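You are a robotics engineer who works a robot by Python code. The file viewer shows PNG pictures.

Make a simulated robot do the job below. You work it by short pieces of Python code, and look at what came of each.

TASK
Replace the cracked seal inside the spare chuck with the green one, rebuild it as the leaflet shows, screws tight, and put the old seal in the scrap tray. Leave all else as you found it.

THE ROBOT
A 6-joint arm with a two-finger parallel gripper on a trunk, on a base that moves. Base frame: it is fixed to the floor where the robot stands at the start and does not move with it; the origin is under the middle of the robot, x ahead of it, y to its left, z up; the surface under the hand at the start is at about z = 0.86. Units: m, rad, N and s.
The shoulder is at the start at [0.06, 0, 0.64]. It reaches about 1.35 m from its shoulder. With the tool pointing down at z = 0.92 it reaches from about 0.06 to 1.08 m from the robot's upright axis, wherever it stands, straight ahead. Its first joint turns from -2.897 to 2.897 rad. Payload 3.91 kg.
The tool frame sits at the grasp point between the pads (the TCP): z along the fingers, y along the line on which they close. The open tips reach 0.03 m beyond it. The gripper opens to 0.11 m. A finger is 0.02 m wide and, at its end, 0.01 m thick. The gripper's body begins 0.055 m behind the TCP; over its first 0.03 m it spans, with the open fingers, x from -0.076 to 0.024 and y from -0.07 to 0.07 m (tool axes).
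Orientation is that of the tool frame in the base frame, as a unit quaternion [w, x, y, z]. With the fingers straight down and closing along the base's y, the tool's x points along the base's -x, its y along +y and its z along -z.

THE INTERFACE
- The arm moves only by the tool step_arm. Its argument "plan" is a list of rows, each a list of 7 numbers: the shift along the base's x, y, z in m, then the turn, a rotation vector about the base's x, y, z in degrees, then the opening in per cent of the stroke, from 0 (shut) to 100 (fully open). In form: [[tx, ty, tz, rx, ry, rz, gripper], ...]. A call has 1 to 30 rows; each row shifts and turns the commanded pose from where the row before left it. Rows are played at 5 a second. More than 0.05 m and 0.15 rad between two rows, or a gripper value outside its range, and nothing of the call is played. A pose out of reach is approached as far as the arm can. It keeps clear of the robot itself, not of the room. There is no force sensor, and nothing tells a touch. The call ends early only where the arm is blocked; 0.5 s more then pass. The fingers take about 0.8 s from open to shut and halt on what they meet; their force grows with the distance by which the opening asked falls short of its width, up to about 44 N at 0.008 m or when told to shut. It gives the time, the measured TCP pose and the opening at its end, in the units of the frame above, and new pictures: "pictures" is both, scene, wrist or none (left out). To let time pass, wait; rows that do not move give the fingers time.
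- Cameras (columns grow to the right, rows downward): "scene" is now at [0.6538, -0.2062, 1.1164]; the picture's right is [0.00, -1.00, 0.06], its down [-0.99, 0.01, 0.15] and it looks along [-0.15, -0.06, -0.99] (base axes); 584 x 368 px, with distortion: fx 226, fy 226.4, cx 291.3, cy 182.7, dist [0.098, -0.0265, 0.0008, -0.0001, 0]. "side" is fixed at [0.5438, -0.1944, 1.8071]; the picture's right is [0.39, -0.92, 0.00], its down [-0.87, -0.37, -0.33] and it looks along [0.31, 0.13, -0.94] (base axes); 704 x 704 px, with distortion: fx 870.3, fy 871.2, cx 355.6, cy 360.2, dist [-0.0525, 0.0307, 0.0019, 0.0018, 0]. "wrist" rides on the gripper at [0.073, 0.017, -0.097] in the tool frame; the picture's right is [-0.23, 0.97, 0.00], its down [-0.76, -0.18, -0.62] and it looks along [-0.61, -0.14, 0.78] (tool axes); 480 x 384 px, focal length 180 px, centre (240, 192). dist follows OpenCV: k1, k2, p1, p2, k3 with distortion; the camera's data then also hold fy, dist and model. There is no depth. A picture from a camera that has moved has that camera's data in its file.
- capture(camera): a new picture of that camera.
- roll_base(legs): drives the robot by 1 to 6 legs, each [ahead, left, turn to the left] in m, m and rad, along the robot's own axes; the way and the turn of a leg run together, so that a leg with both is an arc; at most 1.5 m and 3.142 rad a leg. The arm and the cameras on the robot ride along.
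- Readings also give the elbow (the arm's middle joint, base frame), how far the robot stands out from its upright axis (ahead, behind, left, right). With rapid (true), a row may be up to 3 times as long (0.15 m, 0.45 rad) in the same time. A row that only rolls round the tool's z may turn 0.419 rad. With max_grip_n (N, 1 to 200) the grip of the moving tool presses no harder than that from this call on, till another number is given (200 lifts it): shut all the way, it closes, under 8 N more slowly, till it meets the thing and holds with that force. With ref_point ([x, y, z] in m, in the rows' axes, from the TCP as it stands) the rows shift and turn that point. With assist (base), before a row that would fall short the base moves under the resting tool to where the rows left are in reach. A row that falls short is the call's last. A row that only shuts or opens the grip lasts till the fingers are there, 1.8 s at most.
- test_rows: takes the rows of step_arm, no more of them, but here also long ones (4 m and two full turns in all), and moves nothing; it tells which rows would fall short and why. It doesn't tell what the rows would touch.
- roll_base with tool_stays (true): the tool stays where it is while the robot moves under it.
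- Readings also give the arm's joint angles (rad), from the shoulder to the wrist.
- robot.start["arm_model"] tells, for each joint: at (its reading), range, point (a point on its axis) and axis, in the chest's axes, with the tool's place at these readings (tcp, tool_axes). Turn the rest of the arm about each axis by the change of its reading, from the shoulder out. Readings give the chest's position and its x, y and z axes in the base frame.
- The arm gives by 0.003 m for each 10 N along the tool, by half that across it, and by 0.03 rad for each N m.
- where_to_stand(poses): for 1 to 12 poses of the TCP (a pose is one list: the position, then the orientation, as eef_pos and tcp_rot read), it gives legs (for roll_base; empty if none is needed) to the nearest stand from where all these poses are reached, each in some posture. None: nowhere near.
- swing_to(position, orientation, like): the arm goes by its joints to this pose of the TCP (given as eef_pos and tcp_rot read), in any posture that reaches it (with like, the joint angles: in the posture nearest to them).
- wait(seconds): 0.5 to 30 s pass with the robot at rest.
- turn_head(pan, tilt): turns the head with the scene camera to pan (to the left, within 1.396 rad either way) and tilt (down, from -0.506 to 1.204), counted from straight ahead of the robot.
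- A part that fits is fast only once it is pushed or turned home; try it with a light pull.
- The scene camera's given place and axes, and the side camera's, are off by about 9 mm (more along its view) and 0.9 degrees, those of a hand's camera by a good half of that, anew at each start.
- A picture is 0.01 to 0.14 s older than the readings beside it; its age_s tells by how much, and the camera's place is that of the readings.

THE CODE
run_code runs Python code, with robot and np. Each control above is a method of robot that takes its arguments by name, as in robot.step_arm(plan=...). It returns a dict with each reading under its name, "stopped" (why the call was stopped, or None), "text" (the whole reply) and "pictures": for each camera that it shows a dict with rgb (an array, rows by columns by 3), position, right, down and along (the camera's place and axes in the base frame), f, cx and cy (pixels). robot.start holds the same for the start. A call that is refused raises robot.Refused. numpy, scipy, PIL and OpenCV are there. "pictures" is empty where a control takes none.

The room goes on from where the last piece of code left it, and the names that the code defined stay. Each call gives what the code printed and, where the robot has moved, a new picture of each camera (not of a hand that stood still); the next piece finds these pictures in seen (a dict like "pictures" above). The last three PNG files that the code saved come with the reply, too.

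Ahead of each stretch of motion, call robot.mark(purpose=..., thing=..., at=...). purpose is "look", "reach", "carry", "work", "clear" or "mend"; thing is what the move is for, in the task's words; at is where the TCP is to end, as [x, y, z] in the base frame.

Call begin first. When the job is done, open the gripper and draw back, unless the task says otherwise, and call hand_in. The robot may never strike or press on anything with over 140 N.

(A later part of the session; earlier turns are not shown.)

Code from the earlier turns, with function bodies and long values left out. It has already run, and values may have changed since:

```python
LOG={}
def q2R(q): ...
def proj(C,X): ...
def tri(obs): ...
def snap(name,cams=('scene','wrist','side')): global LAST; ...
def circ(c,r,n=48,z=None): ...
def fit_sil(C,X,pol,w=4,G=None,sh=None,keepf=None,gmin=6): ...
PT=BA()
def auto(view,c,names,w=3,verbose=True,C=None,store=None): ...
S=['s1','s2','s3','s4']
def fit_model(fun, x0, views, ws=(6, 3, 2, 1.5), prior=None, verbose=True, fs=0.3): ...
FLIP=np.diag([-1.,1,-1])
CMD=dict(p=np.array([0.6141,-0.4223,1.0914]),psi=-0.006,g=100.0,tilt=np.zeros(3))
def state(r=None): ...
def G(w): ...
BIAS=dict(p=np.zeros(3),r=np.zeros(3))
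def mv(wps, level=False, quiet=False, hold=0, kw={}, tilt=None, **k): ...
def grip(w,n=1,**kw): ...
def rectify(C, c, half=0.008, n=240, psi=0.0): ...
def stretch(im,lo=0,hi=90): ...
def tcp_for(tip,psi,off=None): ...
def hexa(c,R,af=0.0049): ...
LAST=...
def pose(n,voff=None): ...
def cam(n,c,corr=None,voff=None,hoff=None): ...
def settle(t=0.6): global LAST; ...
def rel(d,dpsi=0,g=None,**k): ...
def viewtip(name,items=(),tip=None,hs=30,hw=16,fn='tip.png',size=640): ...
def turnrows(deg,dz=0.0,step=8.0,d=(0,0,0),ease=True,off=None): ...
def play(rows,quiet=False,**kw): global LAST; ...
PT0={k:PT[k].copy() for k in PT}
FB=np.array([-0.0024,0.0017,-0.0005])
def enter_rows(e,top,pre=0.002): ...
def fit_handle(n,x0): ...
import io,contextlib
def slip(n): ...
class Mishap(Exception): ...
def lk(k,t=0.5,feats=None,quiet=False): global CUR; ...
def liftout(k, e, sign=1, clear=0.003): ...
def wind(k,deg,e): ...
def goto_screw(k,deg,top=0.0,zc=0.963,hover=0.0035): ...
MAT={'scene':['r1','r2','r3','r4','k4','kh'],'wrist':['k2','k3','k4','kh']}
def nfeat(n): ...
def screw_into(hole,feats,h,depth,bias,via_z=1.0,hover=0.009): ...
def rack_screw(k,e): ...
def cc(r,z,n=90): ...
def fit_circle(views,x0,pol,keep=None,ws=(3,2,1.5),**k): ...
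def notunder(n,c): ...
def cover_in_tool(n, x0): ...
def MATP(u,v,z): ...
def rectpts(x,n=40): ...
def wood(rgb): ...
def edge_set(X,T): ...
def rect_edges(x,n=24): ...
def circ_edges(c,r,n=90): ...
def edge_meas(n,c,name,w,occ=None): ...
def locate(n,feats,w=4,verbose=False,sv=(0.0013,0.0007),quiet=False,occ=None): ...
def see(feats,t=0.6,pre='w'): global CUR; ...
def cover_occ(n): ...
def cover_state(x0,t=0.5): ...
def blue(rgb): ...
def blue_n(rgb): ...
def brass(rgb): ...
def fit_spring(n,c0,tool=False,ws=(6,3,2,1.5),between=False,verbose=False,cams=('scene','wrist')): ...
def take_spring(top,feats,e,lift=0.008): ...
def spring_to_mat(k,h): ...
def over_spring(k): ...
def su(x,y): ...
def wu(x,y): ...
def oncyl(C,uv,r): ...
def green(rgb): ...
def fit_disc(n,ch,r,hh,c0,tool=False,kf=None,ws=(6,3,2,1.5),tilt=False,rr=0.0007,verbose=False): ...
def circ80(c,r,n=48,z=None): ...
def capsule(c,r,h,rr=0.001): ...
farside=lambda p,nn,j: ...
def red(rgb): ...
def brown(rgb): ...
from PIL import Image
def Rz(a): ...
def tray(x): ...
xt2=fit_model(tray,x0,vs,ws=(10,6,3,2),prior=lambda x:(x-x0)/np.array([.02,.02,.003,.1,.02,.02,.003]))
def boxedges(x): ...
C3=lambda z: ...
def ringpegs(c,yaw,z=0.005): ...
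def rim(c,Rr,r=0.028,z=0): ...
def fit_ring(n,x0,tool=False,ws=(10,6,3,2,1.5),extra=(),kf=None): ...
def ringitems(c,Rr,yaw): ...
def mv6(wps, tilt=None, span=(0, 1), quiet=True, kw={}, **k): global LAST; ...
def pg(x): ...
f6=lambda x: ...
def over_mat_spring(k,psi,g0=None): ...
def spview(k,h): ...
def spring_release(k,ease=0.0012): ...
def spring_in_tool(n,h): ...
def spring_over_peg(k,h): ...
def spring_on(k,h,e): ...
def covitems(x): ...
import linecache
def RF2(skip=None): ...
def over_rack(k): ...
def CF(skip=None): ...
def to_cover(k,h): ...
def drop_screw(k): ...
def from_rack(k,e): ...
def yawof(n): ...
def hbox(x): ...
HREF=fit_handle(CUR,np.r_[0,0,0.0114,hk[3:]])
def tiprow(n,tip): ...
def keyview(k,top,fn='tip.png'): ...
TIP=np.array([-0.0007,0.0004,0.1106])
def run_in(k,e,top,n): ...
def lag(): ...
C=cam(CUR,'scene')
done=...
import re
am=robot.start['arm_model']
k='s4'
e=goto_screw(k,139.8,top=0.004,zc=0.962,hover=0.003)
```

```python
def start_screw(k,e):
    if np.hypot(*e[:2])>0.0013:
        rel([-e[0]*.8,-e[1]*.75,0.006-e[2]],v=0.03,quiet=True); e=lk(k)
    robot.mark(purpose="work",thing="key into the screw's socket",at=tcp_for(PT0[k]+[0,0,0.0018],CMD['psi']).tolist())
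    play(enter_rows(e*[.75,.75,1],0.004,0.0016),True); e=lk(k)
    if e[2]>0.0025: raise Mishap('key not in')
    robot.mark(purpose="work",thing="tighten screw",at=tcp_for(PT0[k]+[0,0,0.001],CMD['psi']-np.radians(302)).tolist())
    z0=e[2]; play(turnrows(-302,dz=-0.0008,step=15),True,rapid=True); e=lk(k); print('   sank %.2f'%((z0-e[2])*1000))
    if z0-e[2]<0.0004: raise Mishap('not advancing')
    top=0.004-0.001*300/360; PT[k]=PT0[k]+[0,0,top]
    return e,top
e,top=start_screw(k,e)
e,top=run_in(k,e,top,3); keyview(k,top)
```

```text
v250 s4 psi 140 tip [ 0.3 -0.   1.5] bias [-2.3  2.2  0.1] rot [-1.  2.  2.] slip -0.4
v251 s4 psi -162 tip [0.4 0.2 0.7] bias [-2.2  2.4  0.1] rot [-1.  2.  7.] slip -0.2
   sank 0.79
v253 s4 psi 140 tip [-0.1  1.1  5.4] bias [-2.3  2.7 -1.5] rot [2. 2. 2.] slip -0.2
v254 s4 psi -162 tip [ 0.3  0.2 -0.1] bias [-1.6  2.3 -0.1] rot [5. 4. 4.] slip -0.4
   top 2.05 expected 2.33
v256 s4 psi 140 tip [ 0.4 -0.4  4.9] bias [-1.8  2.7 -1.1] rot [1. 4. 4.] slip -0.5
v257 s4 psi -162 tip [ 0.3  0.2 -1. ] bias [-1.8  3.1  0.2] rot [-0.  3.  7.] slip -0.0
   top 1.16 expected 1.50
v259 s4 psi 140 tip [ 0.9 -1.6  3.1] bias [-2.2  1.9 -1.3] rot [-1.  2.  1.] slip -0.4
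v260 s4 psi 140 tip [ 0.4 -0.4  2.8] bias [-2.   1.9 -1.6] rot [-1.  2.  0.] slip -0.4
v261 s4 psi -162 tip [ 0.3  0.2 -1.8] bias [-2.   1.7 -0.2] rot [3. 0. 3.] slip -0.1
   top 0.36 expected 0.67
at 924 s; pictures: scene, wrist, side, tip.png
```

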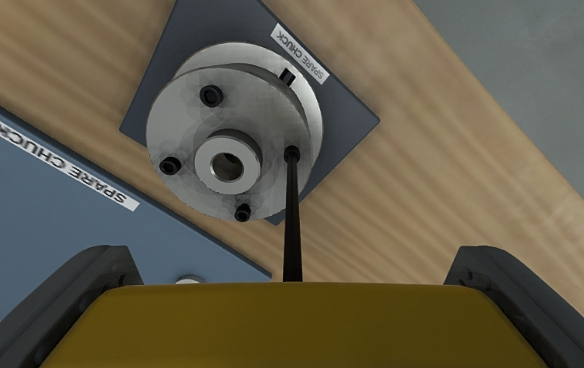

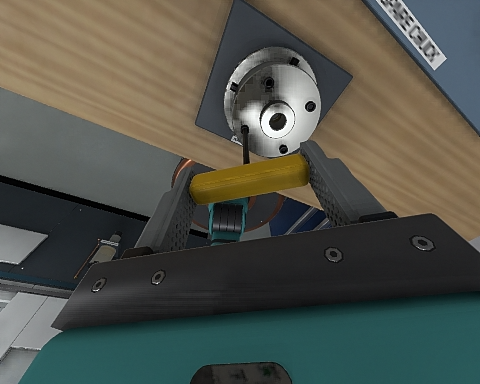

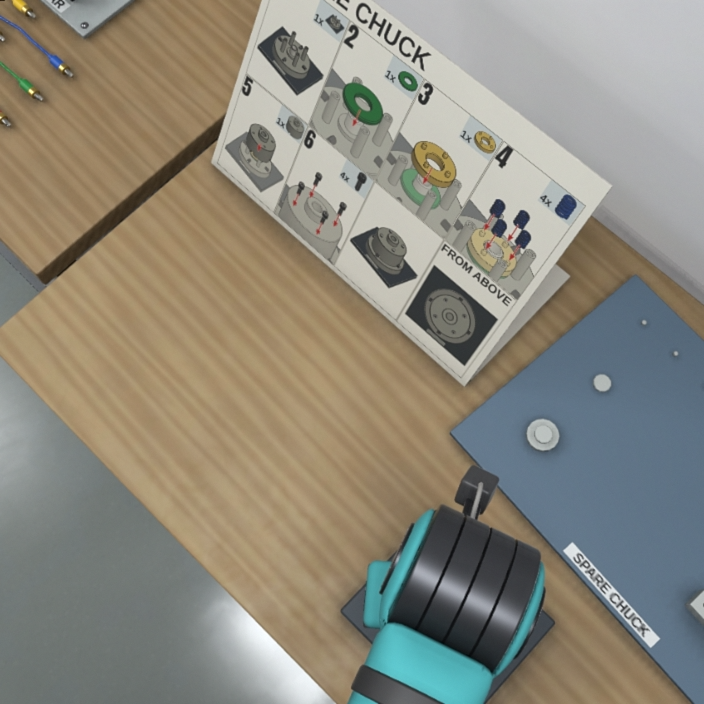

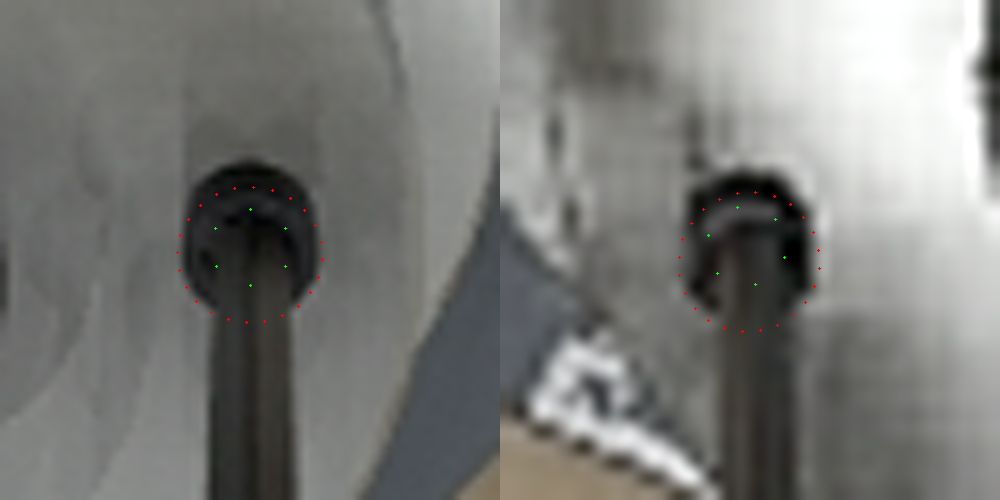

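```python
TORQ={'s2':(1548,44)}
def finish(k,e,top,psimin,goal=41):
    robot.mark(purpose="work",thing="reset the key in the screw",at=tcp_for(PT0[k]+[0,0,top+0.003],CMD['psi']+np.radians(302)).tolist())
    e,_=liftout(k,e,sign=-1,clear=0.0028); e=wind(k,300,e)
    if np.hypot(e[0],e[1])>0.0015:
        rel([-e[0]*.8,-e[1]*.8,0],v=0.02,quiet=True); e=lk(k)
    robot.mark(purpose="work",thing="tighten screw",at=tcp_for(PT0[k]+[0,0,-0.0022],np.radians(psimin)).tolist())
    play(enter_rows(e*[.8,.8,1],top,0.0022)+turnrows(-252,dz=-0.0007,step=14),True,rapid=True); done=1450; print(done,np.round(lag(),1))
    def press_on(done):
        while lag()[2]<goal and done<1600:
            room=np.degrees(CMD['psi'])-psimin
            if room<3: break
            st=min(room,float(np.clip((goal+2-lag()[2])/0.38*0.7,8,50)))
            play(turnrows(-st,step=7,ease=False),True); done+=st; print(round(done),np.round(lag(),1),LAST['opening'])
        return done
    done=press_on(done); e=lk(k)
    if e[2]>-0.0016: raise Mishap('tip high')
    if lag()[2]<goal-4:
        robot.mark(purpose="work",thing="reset the key in the screw",at=tcp_for(PT0[k]+[0,0,0.003],CMD['psi']+np.radians(63)).tolist())
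        play(turnrows(np.degrees(max(0,lag()[2]-5)/1000),step=5,ease=False),True)
        e,_=liftout(k,e,sign=-1,clear=0.0028); e=wind(k,60,e)
        if np.hypot(e[0],e[1])>0.0015:
            rel([-e[0]*.8,-e[1]*.8,0],v=0.02,quiet=True); e=lk(k)
        robot.mark(purpose="work",thing="tighten screw",at=tcp_for(PT0[k]+[0,0,-0.0022],CMD['psi']-0.7).tolist())
        play(enter_rows(e*[.8,.8,1],0,0.0024),True); e=lk(k)
        if e[2]>-0.0016: raise Mishap('not in')
        play(turnrows(-18,step=6,ease=False),True); done+=15; print(round(done),np.round(lag(),1))
        done=press_on(done); e=lk(k)
    TORQ[k]=(round(done),round(BIAS['r'][2]*1000)); PT[k]=PT0[k].copy(); return e
def key_out(k,e):
    robot.mark(purpose="clear",thing="key out of the tight screw",at=tcp_for(PT0[k]+[0,0,0.003],CMD['psi']).tolist())
    play(turnrows(np.degrees(max(0,lag()[2]-6)/1000),step=5,ease=False),True)
    return liftout(k,e,sign=-1,clear=0.0028)[0]
e=finish(k,e,top,-170); print(TORQ)
```

```text
v263 s4 psi 140 tip [-1.3  0.8  3.9] bias [-2.5  2.6 -0.3] rot [3. 3. 0.] slip 0.2
1450 [ 3.9 -2.2  7.6]
1500 [ 4.9 -5.3 22.9] 0.0793
1508 [ 6.3 -3.5 31.8] 0.0793
v264 s4 psi -170 tip [ 0.3  0.1 -2.5] bias [-2.5  2.4  1.6] rot [ 5. -2. 30.] slip -0.3
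v266 s4 psi -107 tip [-1.2 -0.8  1.4] bias [-3.1  2.4 -1.9] rot [-0.  4.  0.] slip 0.2
v267 s4 psi -107 tip [ 0.1  0.3 -2.3] bias [-2.9  3.   0.4] rot [-1.  3.  9.] slip 0.3
1523 [ 6.2  1.  36.1]
1536 [ 4.5 -0.4 39.8] 0.0793
1544 [ 2.5 -1.3 42.7] 0.0793
v268 s4 psi -145 tip [ 0.2  0.2 -2.5] bias [-3.1  2.2  0.2] rot [ 4.  1. 41.] slip -0.4
{'s2': (1548, 44), 's4': (1544, 41)}
at 947 s; pictures: scene, wrist, side
```

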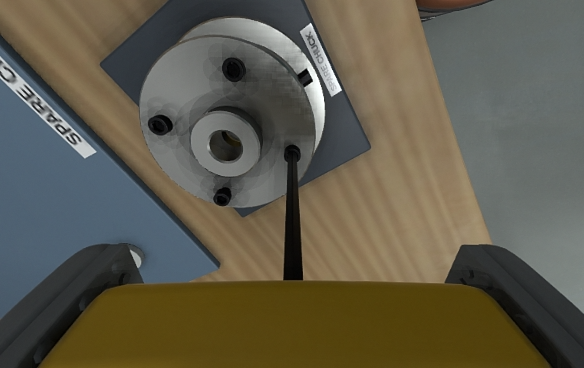

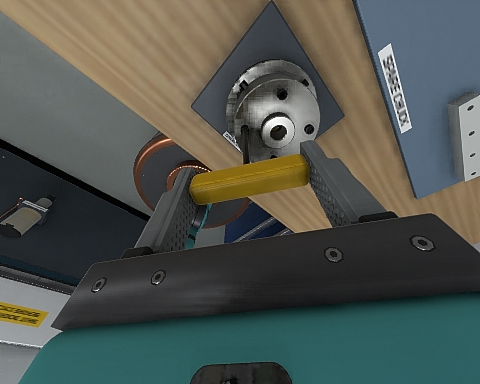

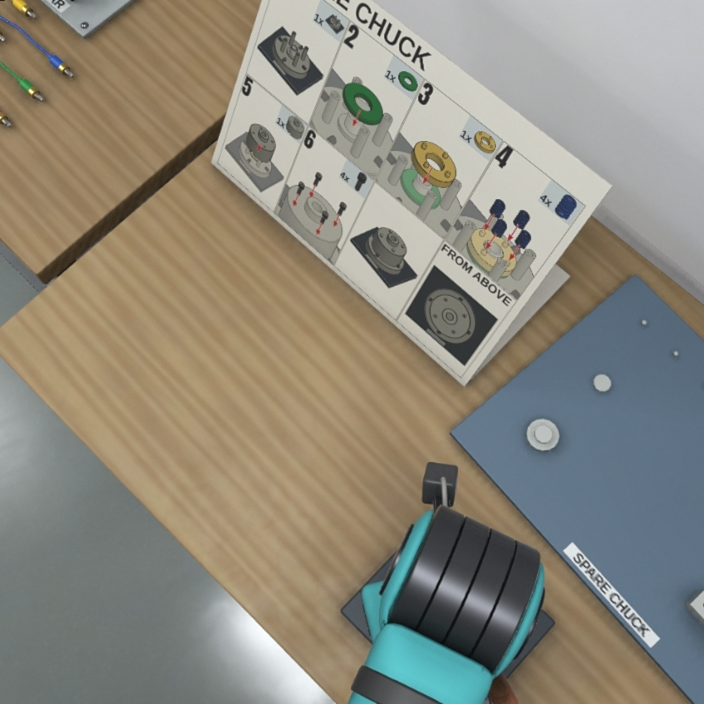

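```python
e=key_out(k,e)
k='s1'; e=goto_screw(k,150.8,top=0.004,zc=0.962,hover=0.003); FB[:]=BIAS['p']; keyview(k,0.004,'a.png')
e,top=start_screw(k,e)
e,top=run_in(k,e,top,3); keyview(k,top)
```

```text
v270 s1 psi 151 tip [0.6 0.3 6.2] bias [-2.6  2.7 -2.2] rot [ 3. -1.  0.] slip -0.0
v271 s1 psi 151 tip [ 0.4 -0.1  1.6] bias [-2.3  2.9 -0.8] rot [-1. -1.  4.] slip -0.0
v272 s1 psi -151 tip [0.2 0.1 0.8] bias [-2.4  2.4 -0.8] rot [5. 0. 1.] slip -0.2
   sank 0.77
v274 s1 psi 151 tip [0.1 0.9 6. ] bias [-2.   2.3 -2. ] rot [4. 2. 5.] slip 0.0
v275 s1 psi -151 tip [0.2 0.1 0.1] bias [-2.6  2.5 -0.5] rot [ 2. -5.  9.] slip 0.4
   top 2.23 expected 2.33
v277 s1 psi 151 tip [ 0.1 -0.3  5.9] bias [-2.4  1.5 -1.2] rot [3. 1. 3.] slip -0.0
v278 s1 psi -151 tip [ 0.2  0.1 -0.8] bias [-2.4  2.1  0.3] rot [-2. -0.  1.] slip 0.4
   top 1.34 expected 1.50
v280 s1 psi 151 tip [ 1.  -1.1  4. ] bias [-2.5  1.8 -1.7] rot [-3. -2. -1.] slip -0.1
v281 s1 psi -151 tip [ 0.2  0.1 -1.5] bias [-2.2  1.4 -0.1] rot [4. 0. 5.] slip -0.1
   top 0.65 expected 0.67
at 997 s; pictures: scene, wrist, side, a.png, tip.png
```

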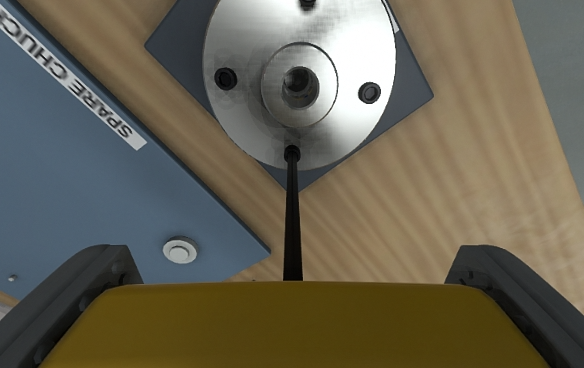

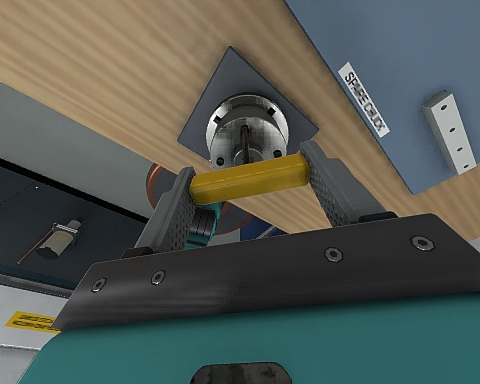

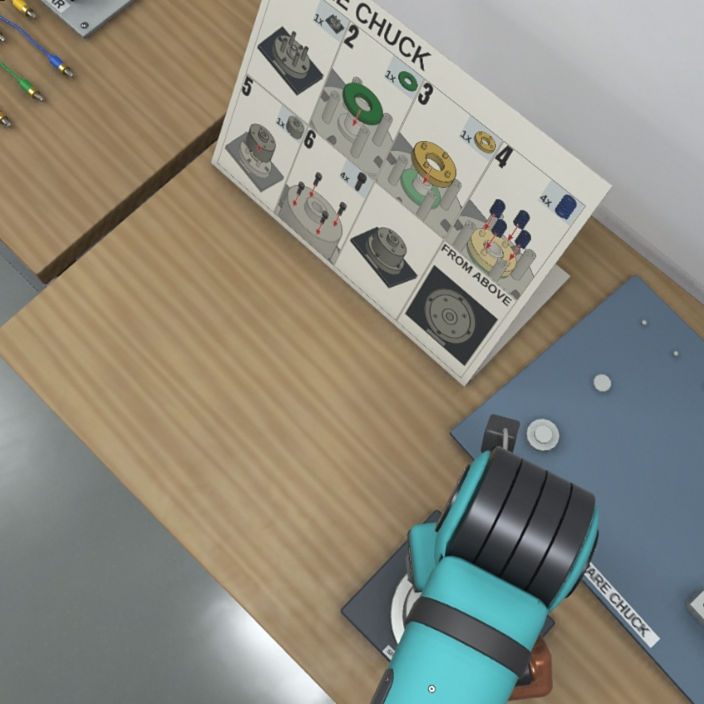

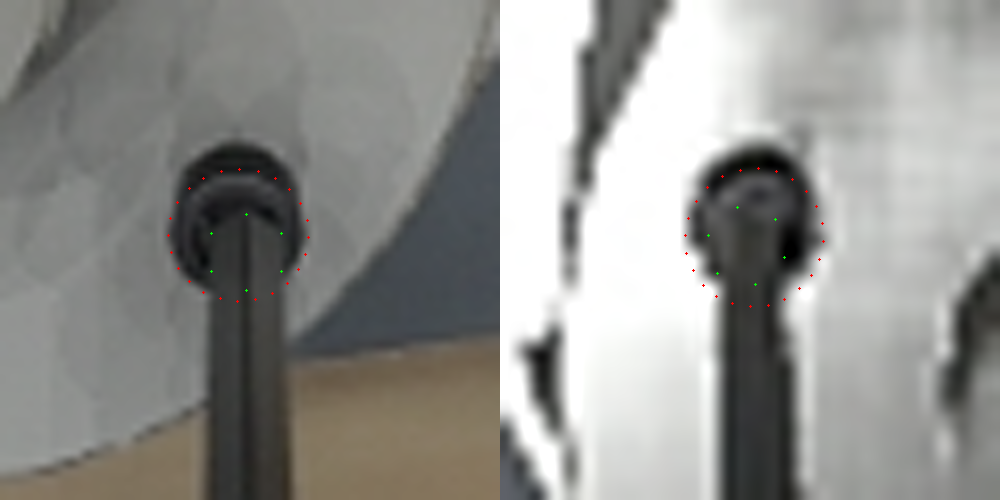

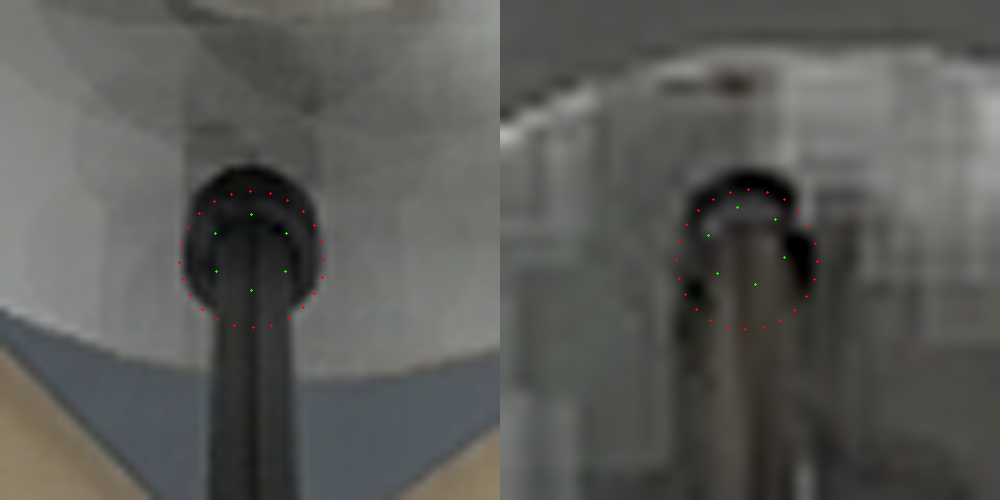

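```python
e=finish(k,e,top,-172); print(TORQ)
```

```text
v283 s1 psi 151 tip [-0.   0.2  2.7] bias [-3.1  1.7 -2.4] rot [-1. -4.  4.] slip 0.1
1450 [-1.8 -4.1 -1.5]
1500 [ 2.4 -1.4 21.3] 0.0793
1521 [-1.7 -4.1 26.5] 0.0793
v284 s1 psi -172 tip [ 0.2  0.  -2.4] bias [-2.9  1.9 -0.4] rot [-2. -3. 23.] slip -0.3
v286 s1 psi -109 tip [ 0.2 -0.5  3.4] bias [-2.5  2.3 -1.1] rot [2. 5. 6.] slip -0.0
v287 s1 psi -109 tip [ 0.   0.1 -2.5] bias [-2.3  2.5  1. ] rot [2. 7. 6.] slip -0.0
1536 [ 6.3  0.9 35.4]
1550 [ 6.3  0.1 44.4] 0.0793
v288 s1 psi -141 tip [ 0.1  0.  -2.4] bias [-3.1  2.1  1.1] rot [ 5. -0. 43.] slip 0.5
{'s2': (1548, 44), 's4': (1544, 41), 's1': (1550, 43)}
at 1020 s; pictures: scene, wrist, side
```

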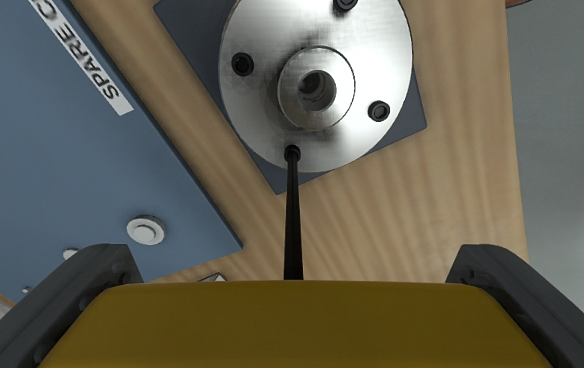

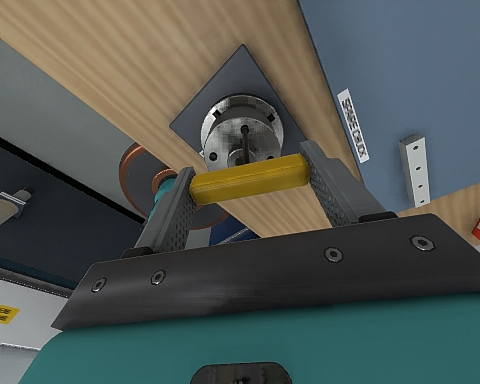

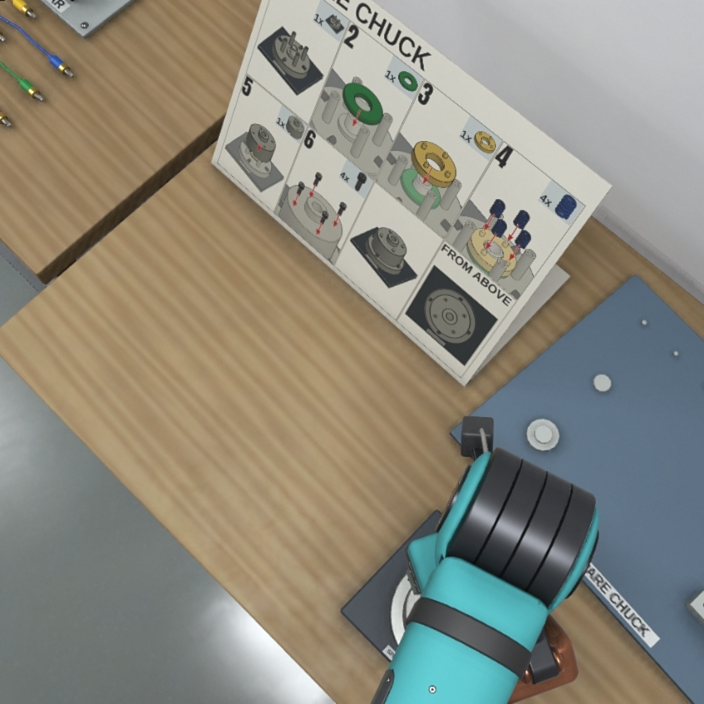

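```python
e=key_out(k,e)
k='s3'; e=goto_screw(k,157.6,top=0.004,zc=0.962,hover=0.003); FB[:]=BIAS['p']; keyview(k,0.004,'a.png')
e,top=start_screw(k,e)
e,top=run_in(k,e,top,3); keyview(k,top)
```

```text
v290 s3 psi 158 tip [0.9 1.  5.8] bias [-1.4  2.2 -1.3] rot [ 1. -2.  2.] slip 0.2
v291 s3 psi 158 tip [0.9 1.  5.8] bias [-0.7  2.9 -1.5] rot [ 1. -2.  2.] slip -0.3
v292 s3 psi 158 tip [-0.  -0.1  1.6] bias [-1.4  2.2 -0. ] rot [ 5. -6.  2.] slip 0.3
v293 s3 psi -144 tip [0.  0.2 0.7] bias [-1.7  2.3 -0.2] rot [  6. -10.   4.] slip -0.1
   sank 0.95
v295 s3 psi 158 tip [-0.2  0.1  5.9] bias [-2.   2.4 -1.1] rot [ 3. -0.  2.] slip 0.2
v296 s3 psi -144 tip [ 0.   0.2 -0.1] bias [-2.9  2.5  0.3] rot [ 4. -9.  3.] slip 0.4
   top 2.08 expected 2.33
v298 s3 psi 158 tip [0.8 0.9 5. ] bias [-2.4  2.7 -1.4] rot [3. 2. 0.] slip 0.1
v299 s3 psi -144 tip [ 0.   0.2 -0.9] bias [-2.7  2.2 -0.1] rot [8. 0. 2.] slip 0.4
   top 1.23 expected 1.50
v301 s3 psi 158 tip [0.2 1.  2.7] bias [-2.   2.5 -2.1] rot [ 1. -0.  2.] slip 0.1
v302 s3 psi -144 tip [ 0.   0.2 -1.8] bias [-2.9  2.4 -0.7] rot [ 1. -8.  1.] slip -0.1
   top 0.39 expected 0.67
at 1071 s; pictures: scene, wrist, side, a.png, tip.png
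```

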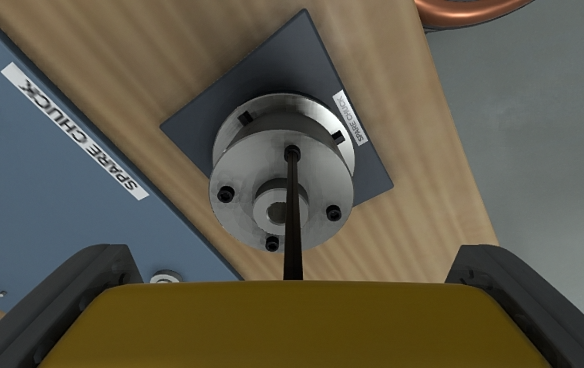

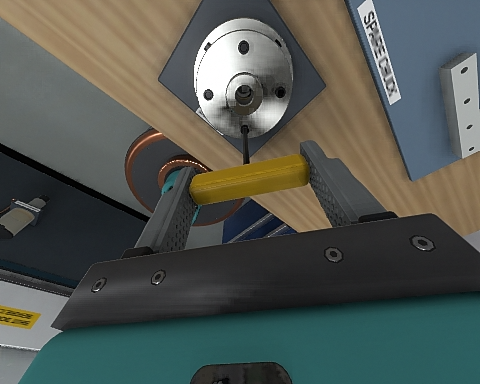

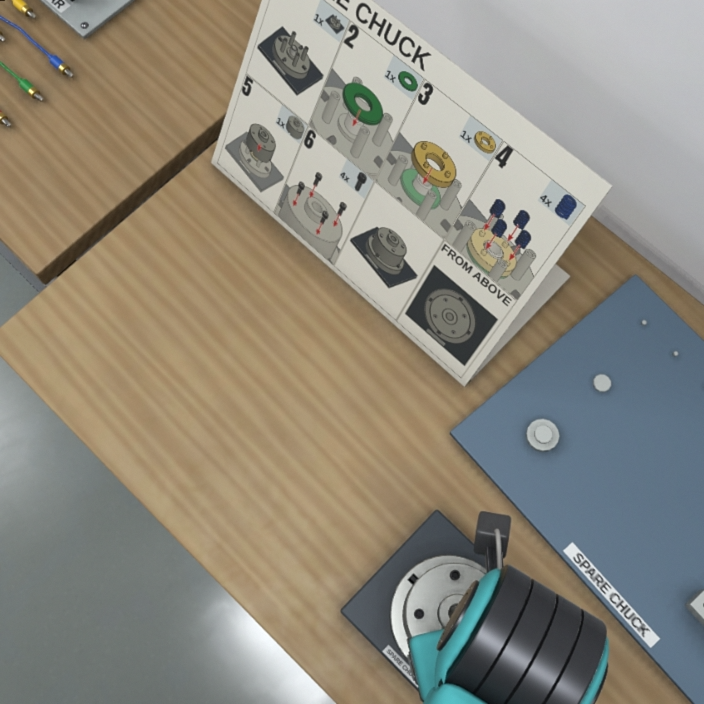

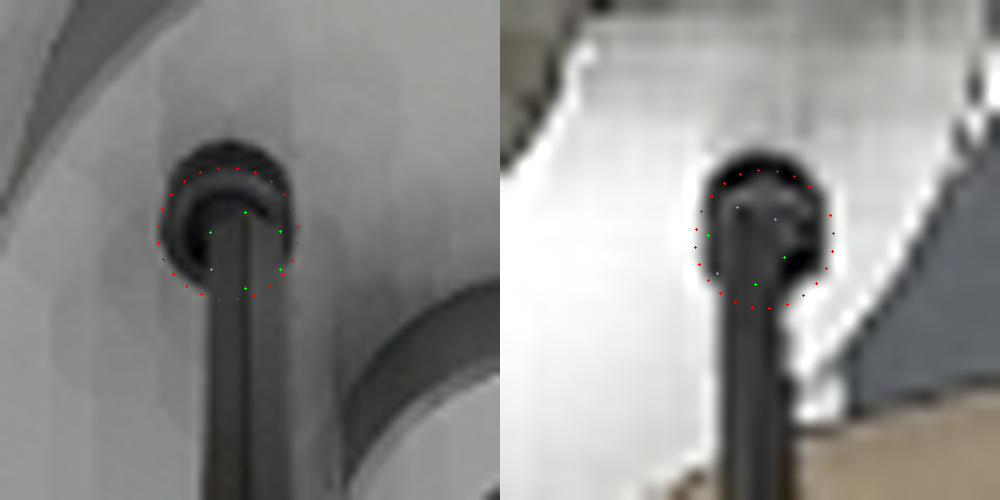

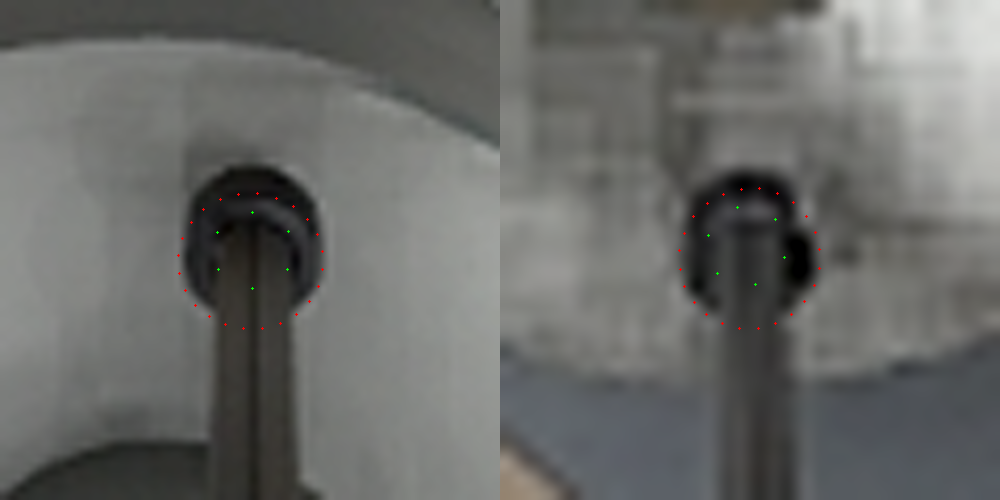

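```python
e=finish(k,e,top,-177); print(TORQ)
```

```text
v304 s3 psi 158 tip [0.1 0.1 2.3] bias [-2.1  2.9 -1.9] rot [-1.  3.  5.] slip 0.1
1450 [ 4.1 -4.4 -1. ]
1500 [ 4.4 -0.7 17.7] 0.0793
1533 [ 4.1 -3.9 29.7] 0.0793
v305 s3 psi -177 tip [ 0.1  0.1 -2.4] bias [-2.5  2.4  0.1] rot [ 3. -2. 26.] slip -0.3
v307 s3 psi -114 tip [-0.8  0.2  2.3] bias [-2.9  2.8 -1.4] rot [3. 3. 4.] slip 0.6
v308 s3 psi -114 tip [-0.   0.2 -2.4] bias [-2.9  2.6  0.8] rot [6. 2. 7.] slip 0.2
1548 [ 3.7  1.6 39.6]
1556 [ 3.1  3.3 46.5] 0.0793
v309 s3 psi -140 tip [ 0.   0.1 -2.5] bias [-2.6  2.7  0.7] rot [ 4.  4. 42.] slip -0.1
{'s2': (1548, 44), 's4': (1544, 41), 's1': (1550, 43), 's3': (1556, 42)}
at 1095 s; pictures: scene, wrist, side
```

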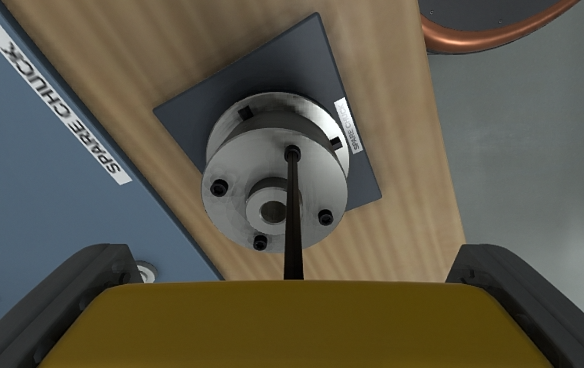

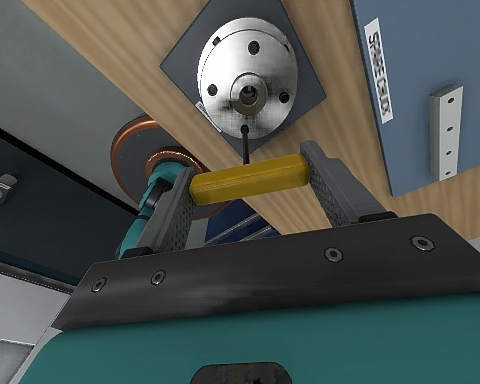

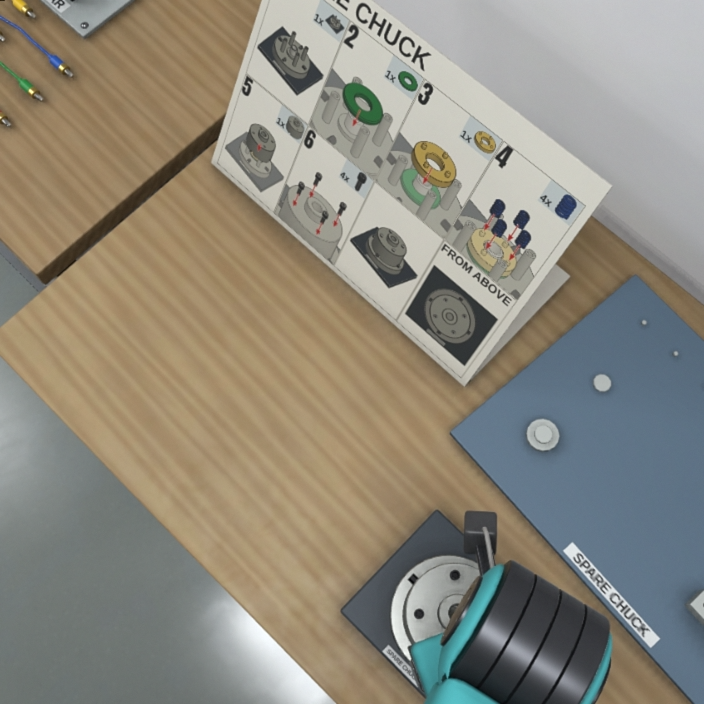

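```python
e=key_out(k,e); FIN=CUR
psiB=np.radians(-26.4); tgt=tcp_for(PT['kh']+[0,0,0.008],psiB); p=pose(CUR)[1]; BIAS['p']=np.array([-0.002,0.002,-0.0016])
robot.mark(purpose="carry",thing="hex key back to its block",at=[0.8307,-0.6405,0.981])
mv([(p+[0,0,0.028],),([tgt[0],tgt[1],1.062],psiB),(tgt,psiB)],blend=[0.012,0.025],v=0.18,wmax=0.73,quiet=True)
if LAST['opening']<0.075: raise Mishap('key lost')
R,p=see(MAT); e=p+R@TIP-PT['kh']; print(np.round(e*1000,2),slip(CUR),nfeat(CUR))
viewtip(CUR,[circ(PT['kh'],.0036,24),hexa(p+R@TIP,R)],size=500)
```

```text
[-1.43 -0.56  8.71] -0.0003094530829674865 [2, 4]
at 1102 s; pictures: scene, wrist, side, tip.png
```

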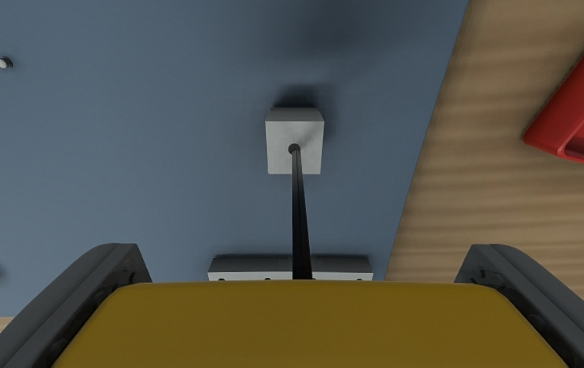

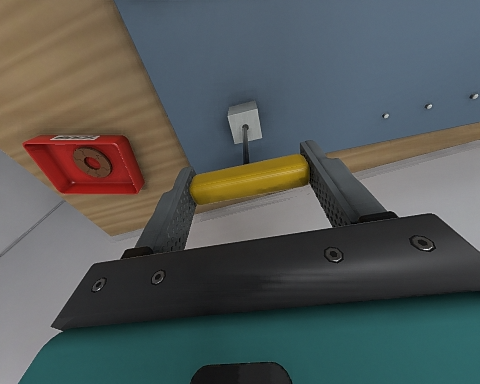

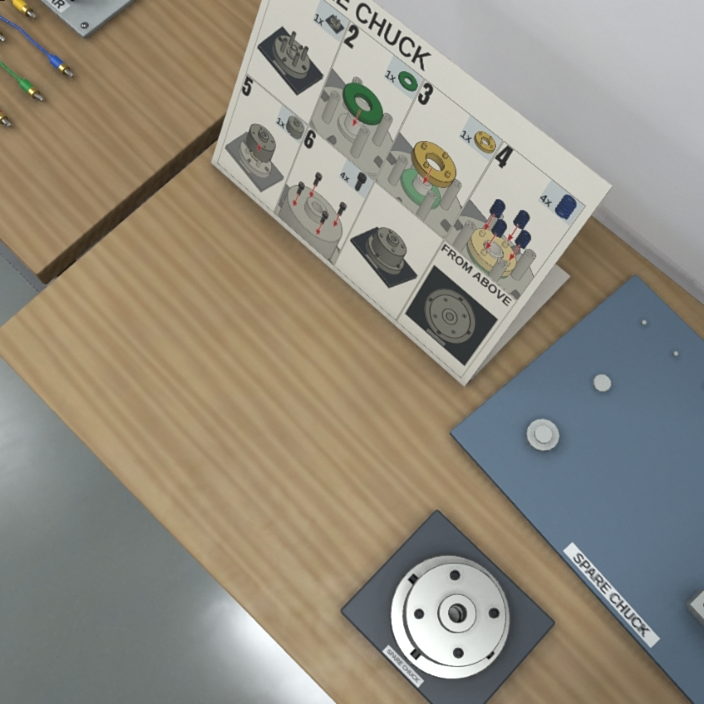

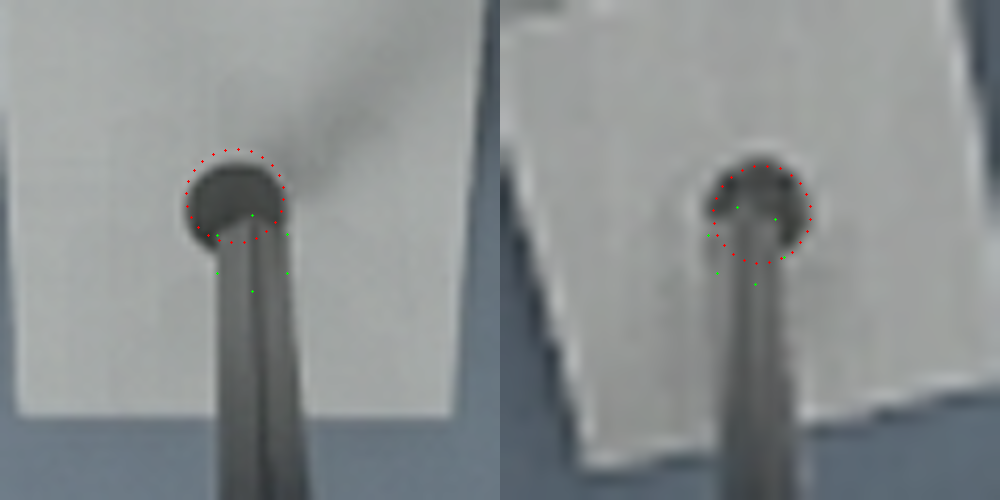

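```python
def hole_in_tool(n):
    o=[]
    for c in ('scene','wrist'):
        C=cam(n,c); f=fit_sil(C,circ(PT['kh'],.0036),1,3,keepf=lambda p,nn:nn[:,1]<0.35)
        o.append((C,proj(C,PT['kh'])+f[0][:2]))
    return tri(o)[0]
H=hole_in_tool(CUR); R,p=pose(CUR); e=p+R@TIP-H; print(np.round((H-PT['kh'])*1000,2),np.round(e*1000,2))
rel([-e[0]*.8,-e[1]*.8,0.003-e[2]],v=0.03,quiet=True)
R,p=see({'scene':['k4'],'wrist':['k2','k3','k4']},t=0.5); H=hole_in_tool(CUR); e=p+R@TIP-H; print(np.round((H-PT['kh'])*1000,2),np.round(e*1000,2))
viewtip(CUR,[circ(H,.0036,24),hexa(p+R@TIP,R)],size=500)
if np.hypot(*e[:2])>0.0012: raise Mishap('off')
z0=p[2]; rel([-e[0]*.5,-e[1]*.5,-0.009],v=0.02,quiet=True)
R,p=see({'scene':['k4'],'wrist':['k2','k3','k4']},t=0.5); print('went down',np.round((z0-p[2])*1000,1),slip(CUR),BIAS['p'],p)
```

```text
[-0.69  0.21  1.45] [-0.74 -0.77  7.26]
[-0.68 -0.37  0.75] [0.7  0.21 3.77]
went down 8.4 -0.00010506713533861393 [-0.00218008  0.00059484 -0.00017918] [ 0.82985304 -0.64133924  1.01597979]
at 1105 s; pictures: scene, wrist, side, tip.png
```

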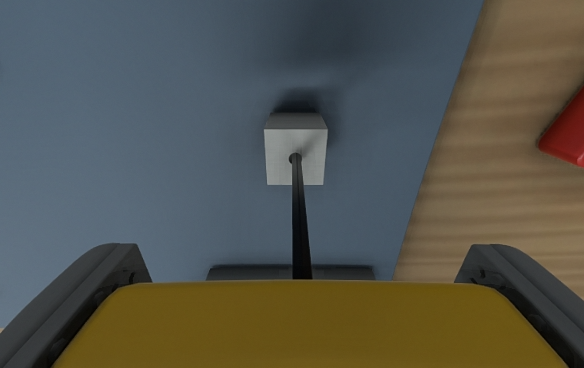

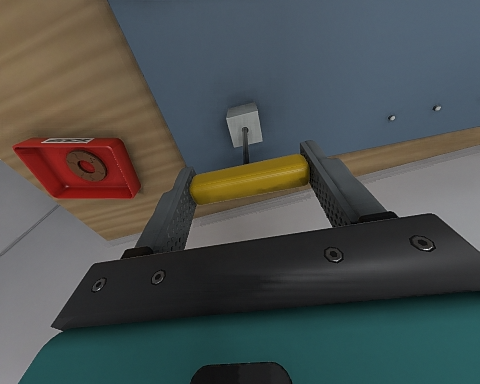

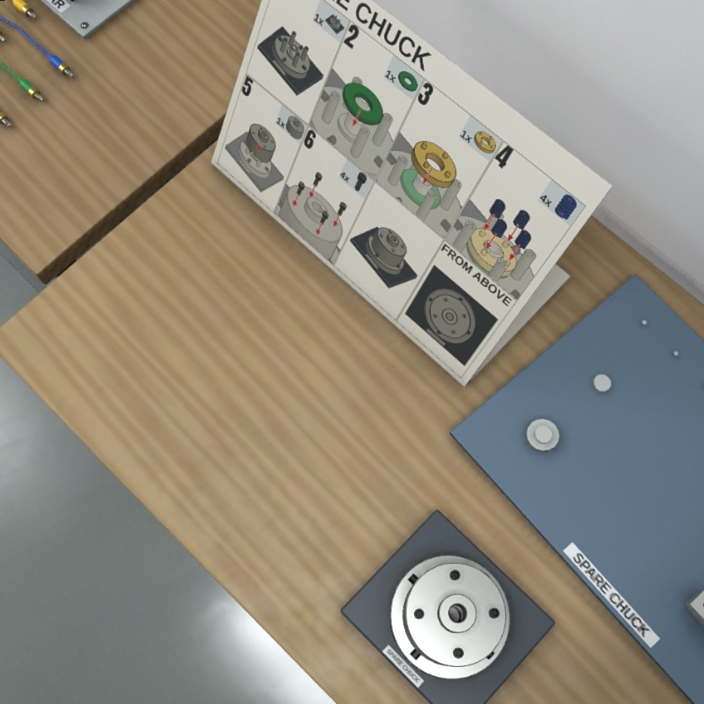

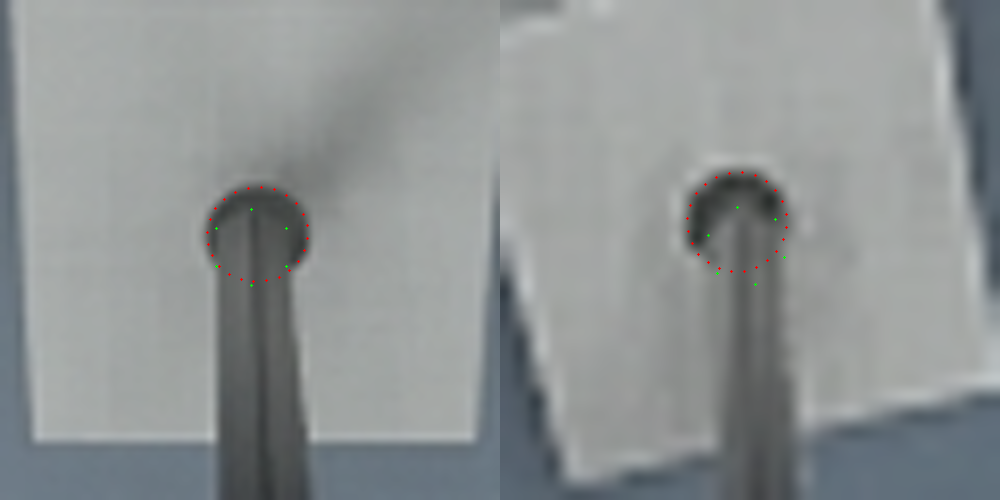

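```python
rel([0.0002,0.0006,0.9808-p[2]],v=0.06,vend=(0.005,0.02),quiet=True)
robot.mark(purpose="clear",thing="hex key in its block",at=[0.76,-0.60,1.10])
grip(0.102,quiet=True); print(LAST['opening'])
p=CMD['p']+BIAS['p']
mv([([p[0],p[1],1.06],None,G(0.102)),([0.76,-0.60,1.11],None,100)],blend=0.025,v=0.15,quiet=True)
settle(1.0); snap('end'); print(state())
Image.fromarray(cam('end','scene')['rgb']).resize((1168,736),Image.LANCZOS).save('a.png')
Image.fromarray(cam('end','wrist')['rgb']).resize((960,768),Image.LANCZOS).save('b.png')
s0=robot.start['pictures']['side']['rgb']; s1=cam('end','side')['rgb']
Image.fromarray(np.hstack([s0,s1])).save('c.png')
```

```text
0.1021
pos [0.7609, -0.5969, 1.1081] psi -26.1 | err mm [-1.2  3.7 -2.1] rot mrad [-3.  3.  5.] | open 0.1089 j6 -0.07 t 1110.5
at 1111 s; pictures: scene, wrist, side, a.png, b.png, c.png
```

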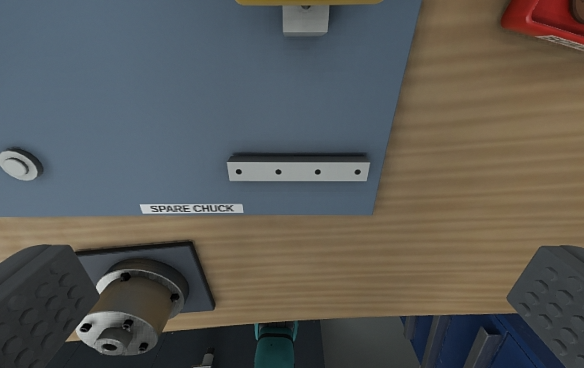

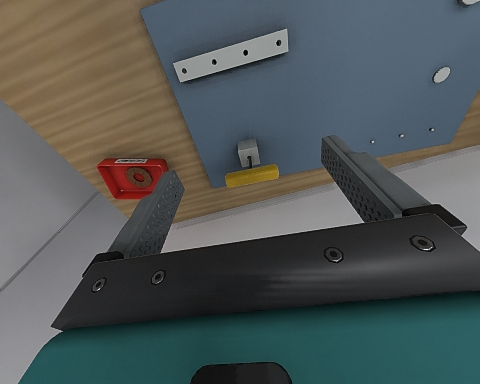

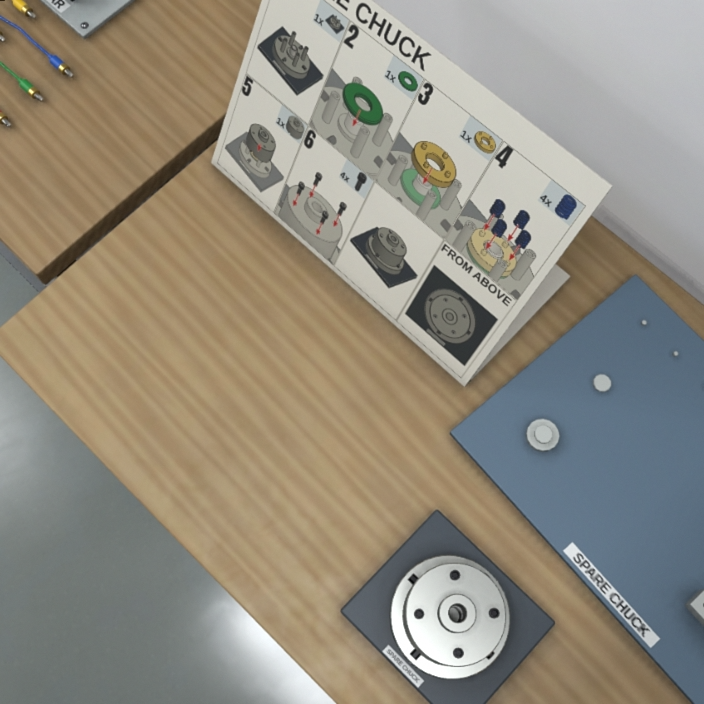

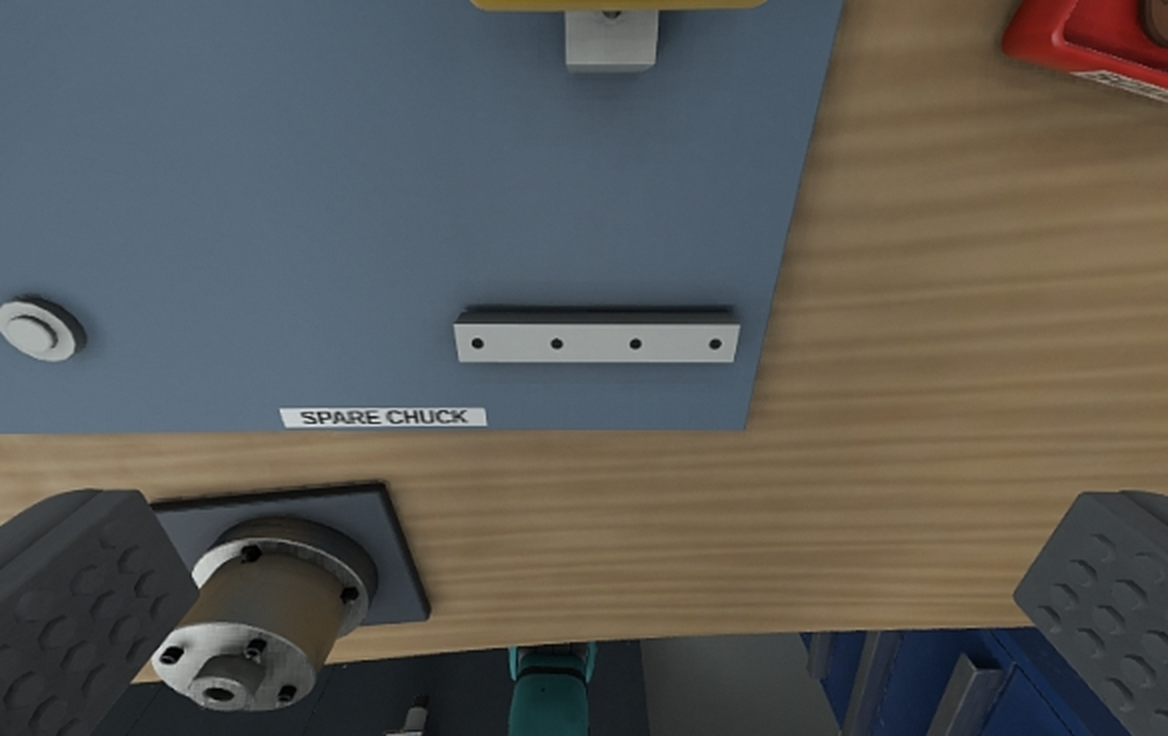

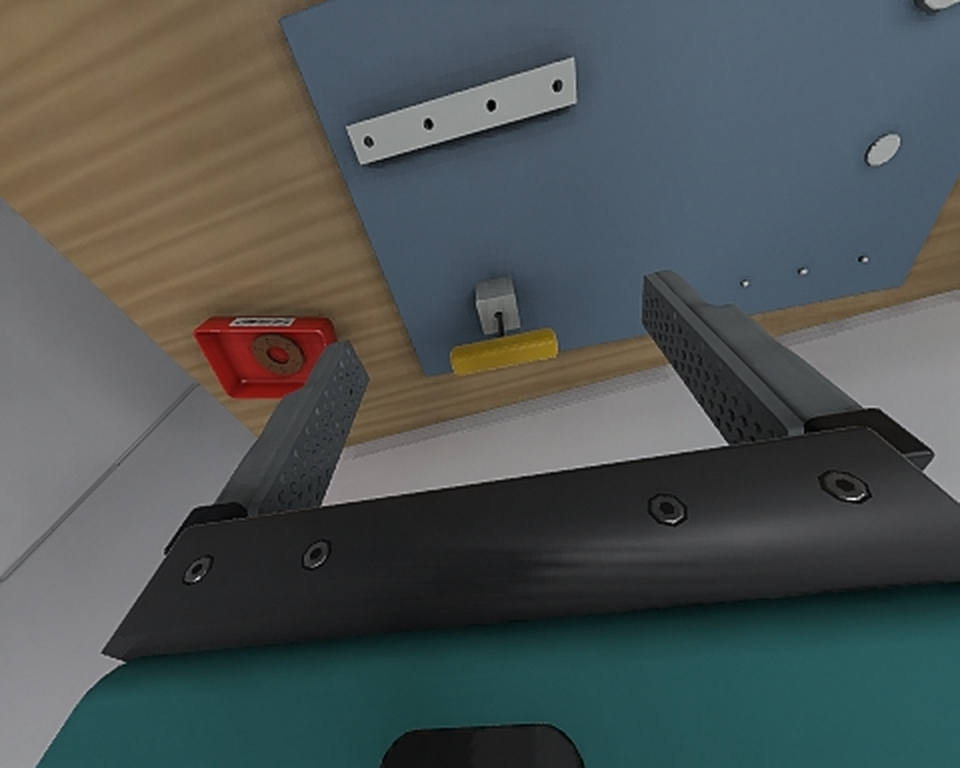

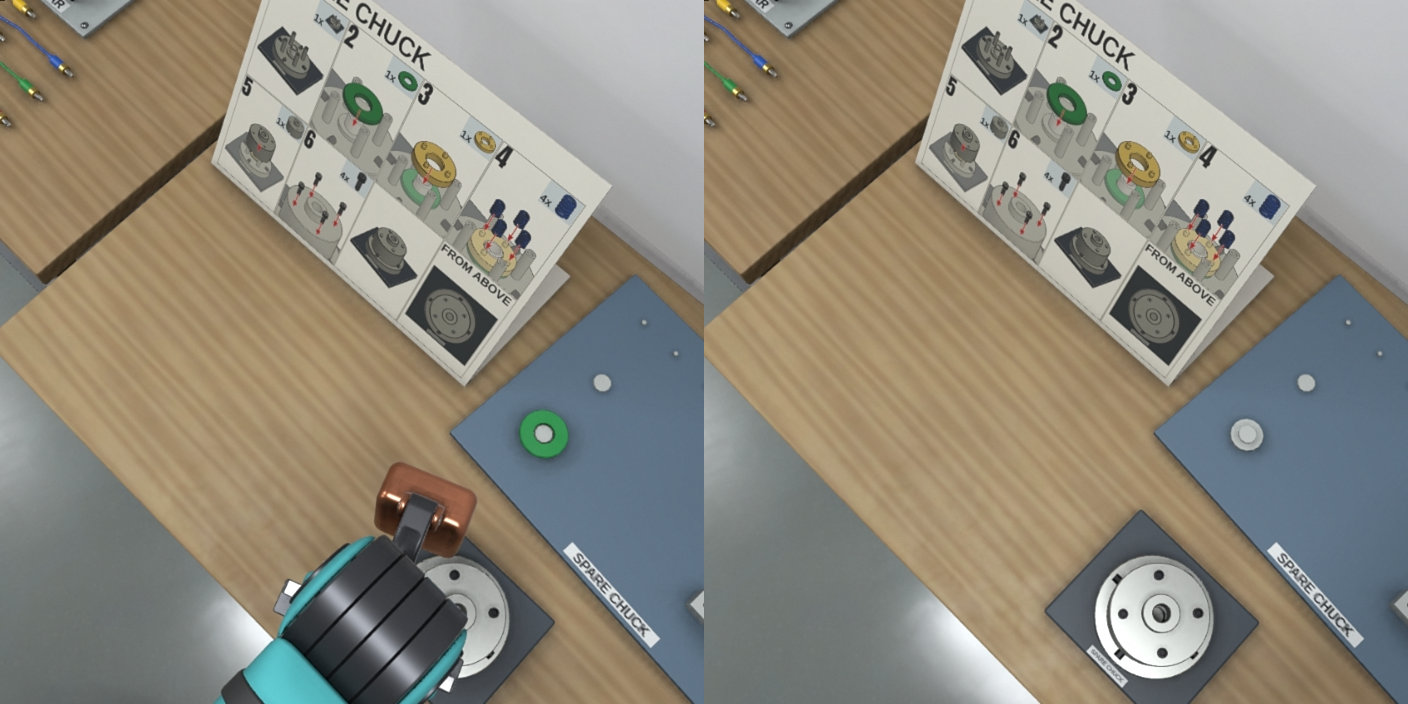

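```python
vs=[]
for n in ('w221','w222','w223',CUR):
    if n in LOG and LOG[n]['pos'][1]<-0.6: C=cam(n,'wrist'); vs.append((C,red(C['rgb']),-1,None))
f=lambda y:tray(np.r_[y[:2],xt2[2],y[2],xt2[4:]])
y=fit_model(f,np.r_[xt2[:2]+[0.004,0.005],xt2[3]],vs,ws=(8,4,2)); print('tray moved mm',np.round((y[:2]-xt2[:2])*1000,1),'deg',round(np.degrees(y[2]-xt2[3]),1))
for kk in S:
    o=[]
    for n in [n for n in LOG if re.fullmatch(r'v\d+',n) and int(n[1:])>=305]:
        for c in ('scene','wrist'):
            if kk=='s3': continue
            u=auto(n,c,[kk],store={},verbose=False).get(kk)
            if u is not None: o.append((cam(n,c),u))
    if len(o)>3: print(kk,np.round((tri(o)[0]-PT0[kk])*1000,2),len(o))
```

```text
fit [ 0.7352 -0.869  -0.7712] med res 0.61 n 578 [157, 124, 155, 142]
tray moved mm [4.9 3.9] deg -1.4
s1 [-0.   -0.09  0.01] 12
s2 [-0.07 -0.04  0.02] 12
s4 [ 0.06  0.02 -0.01] 10
at 1111 s; pictures: none, as the robot has not moved
```

Request:
hand_in()

```text
Handed in.
```

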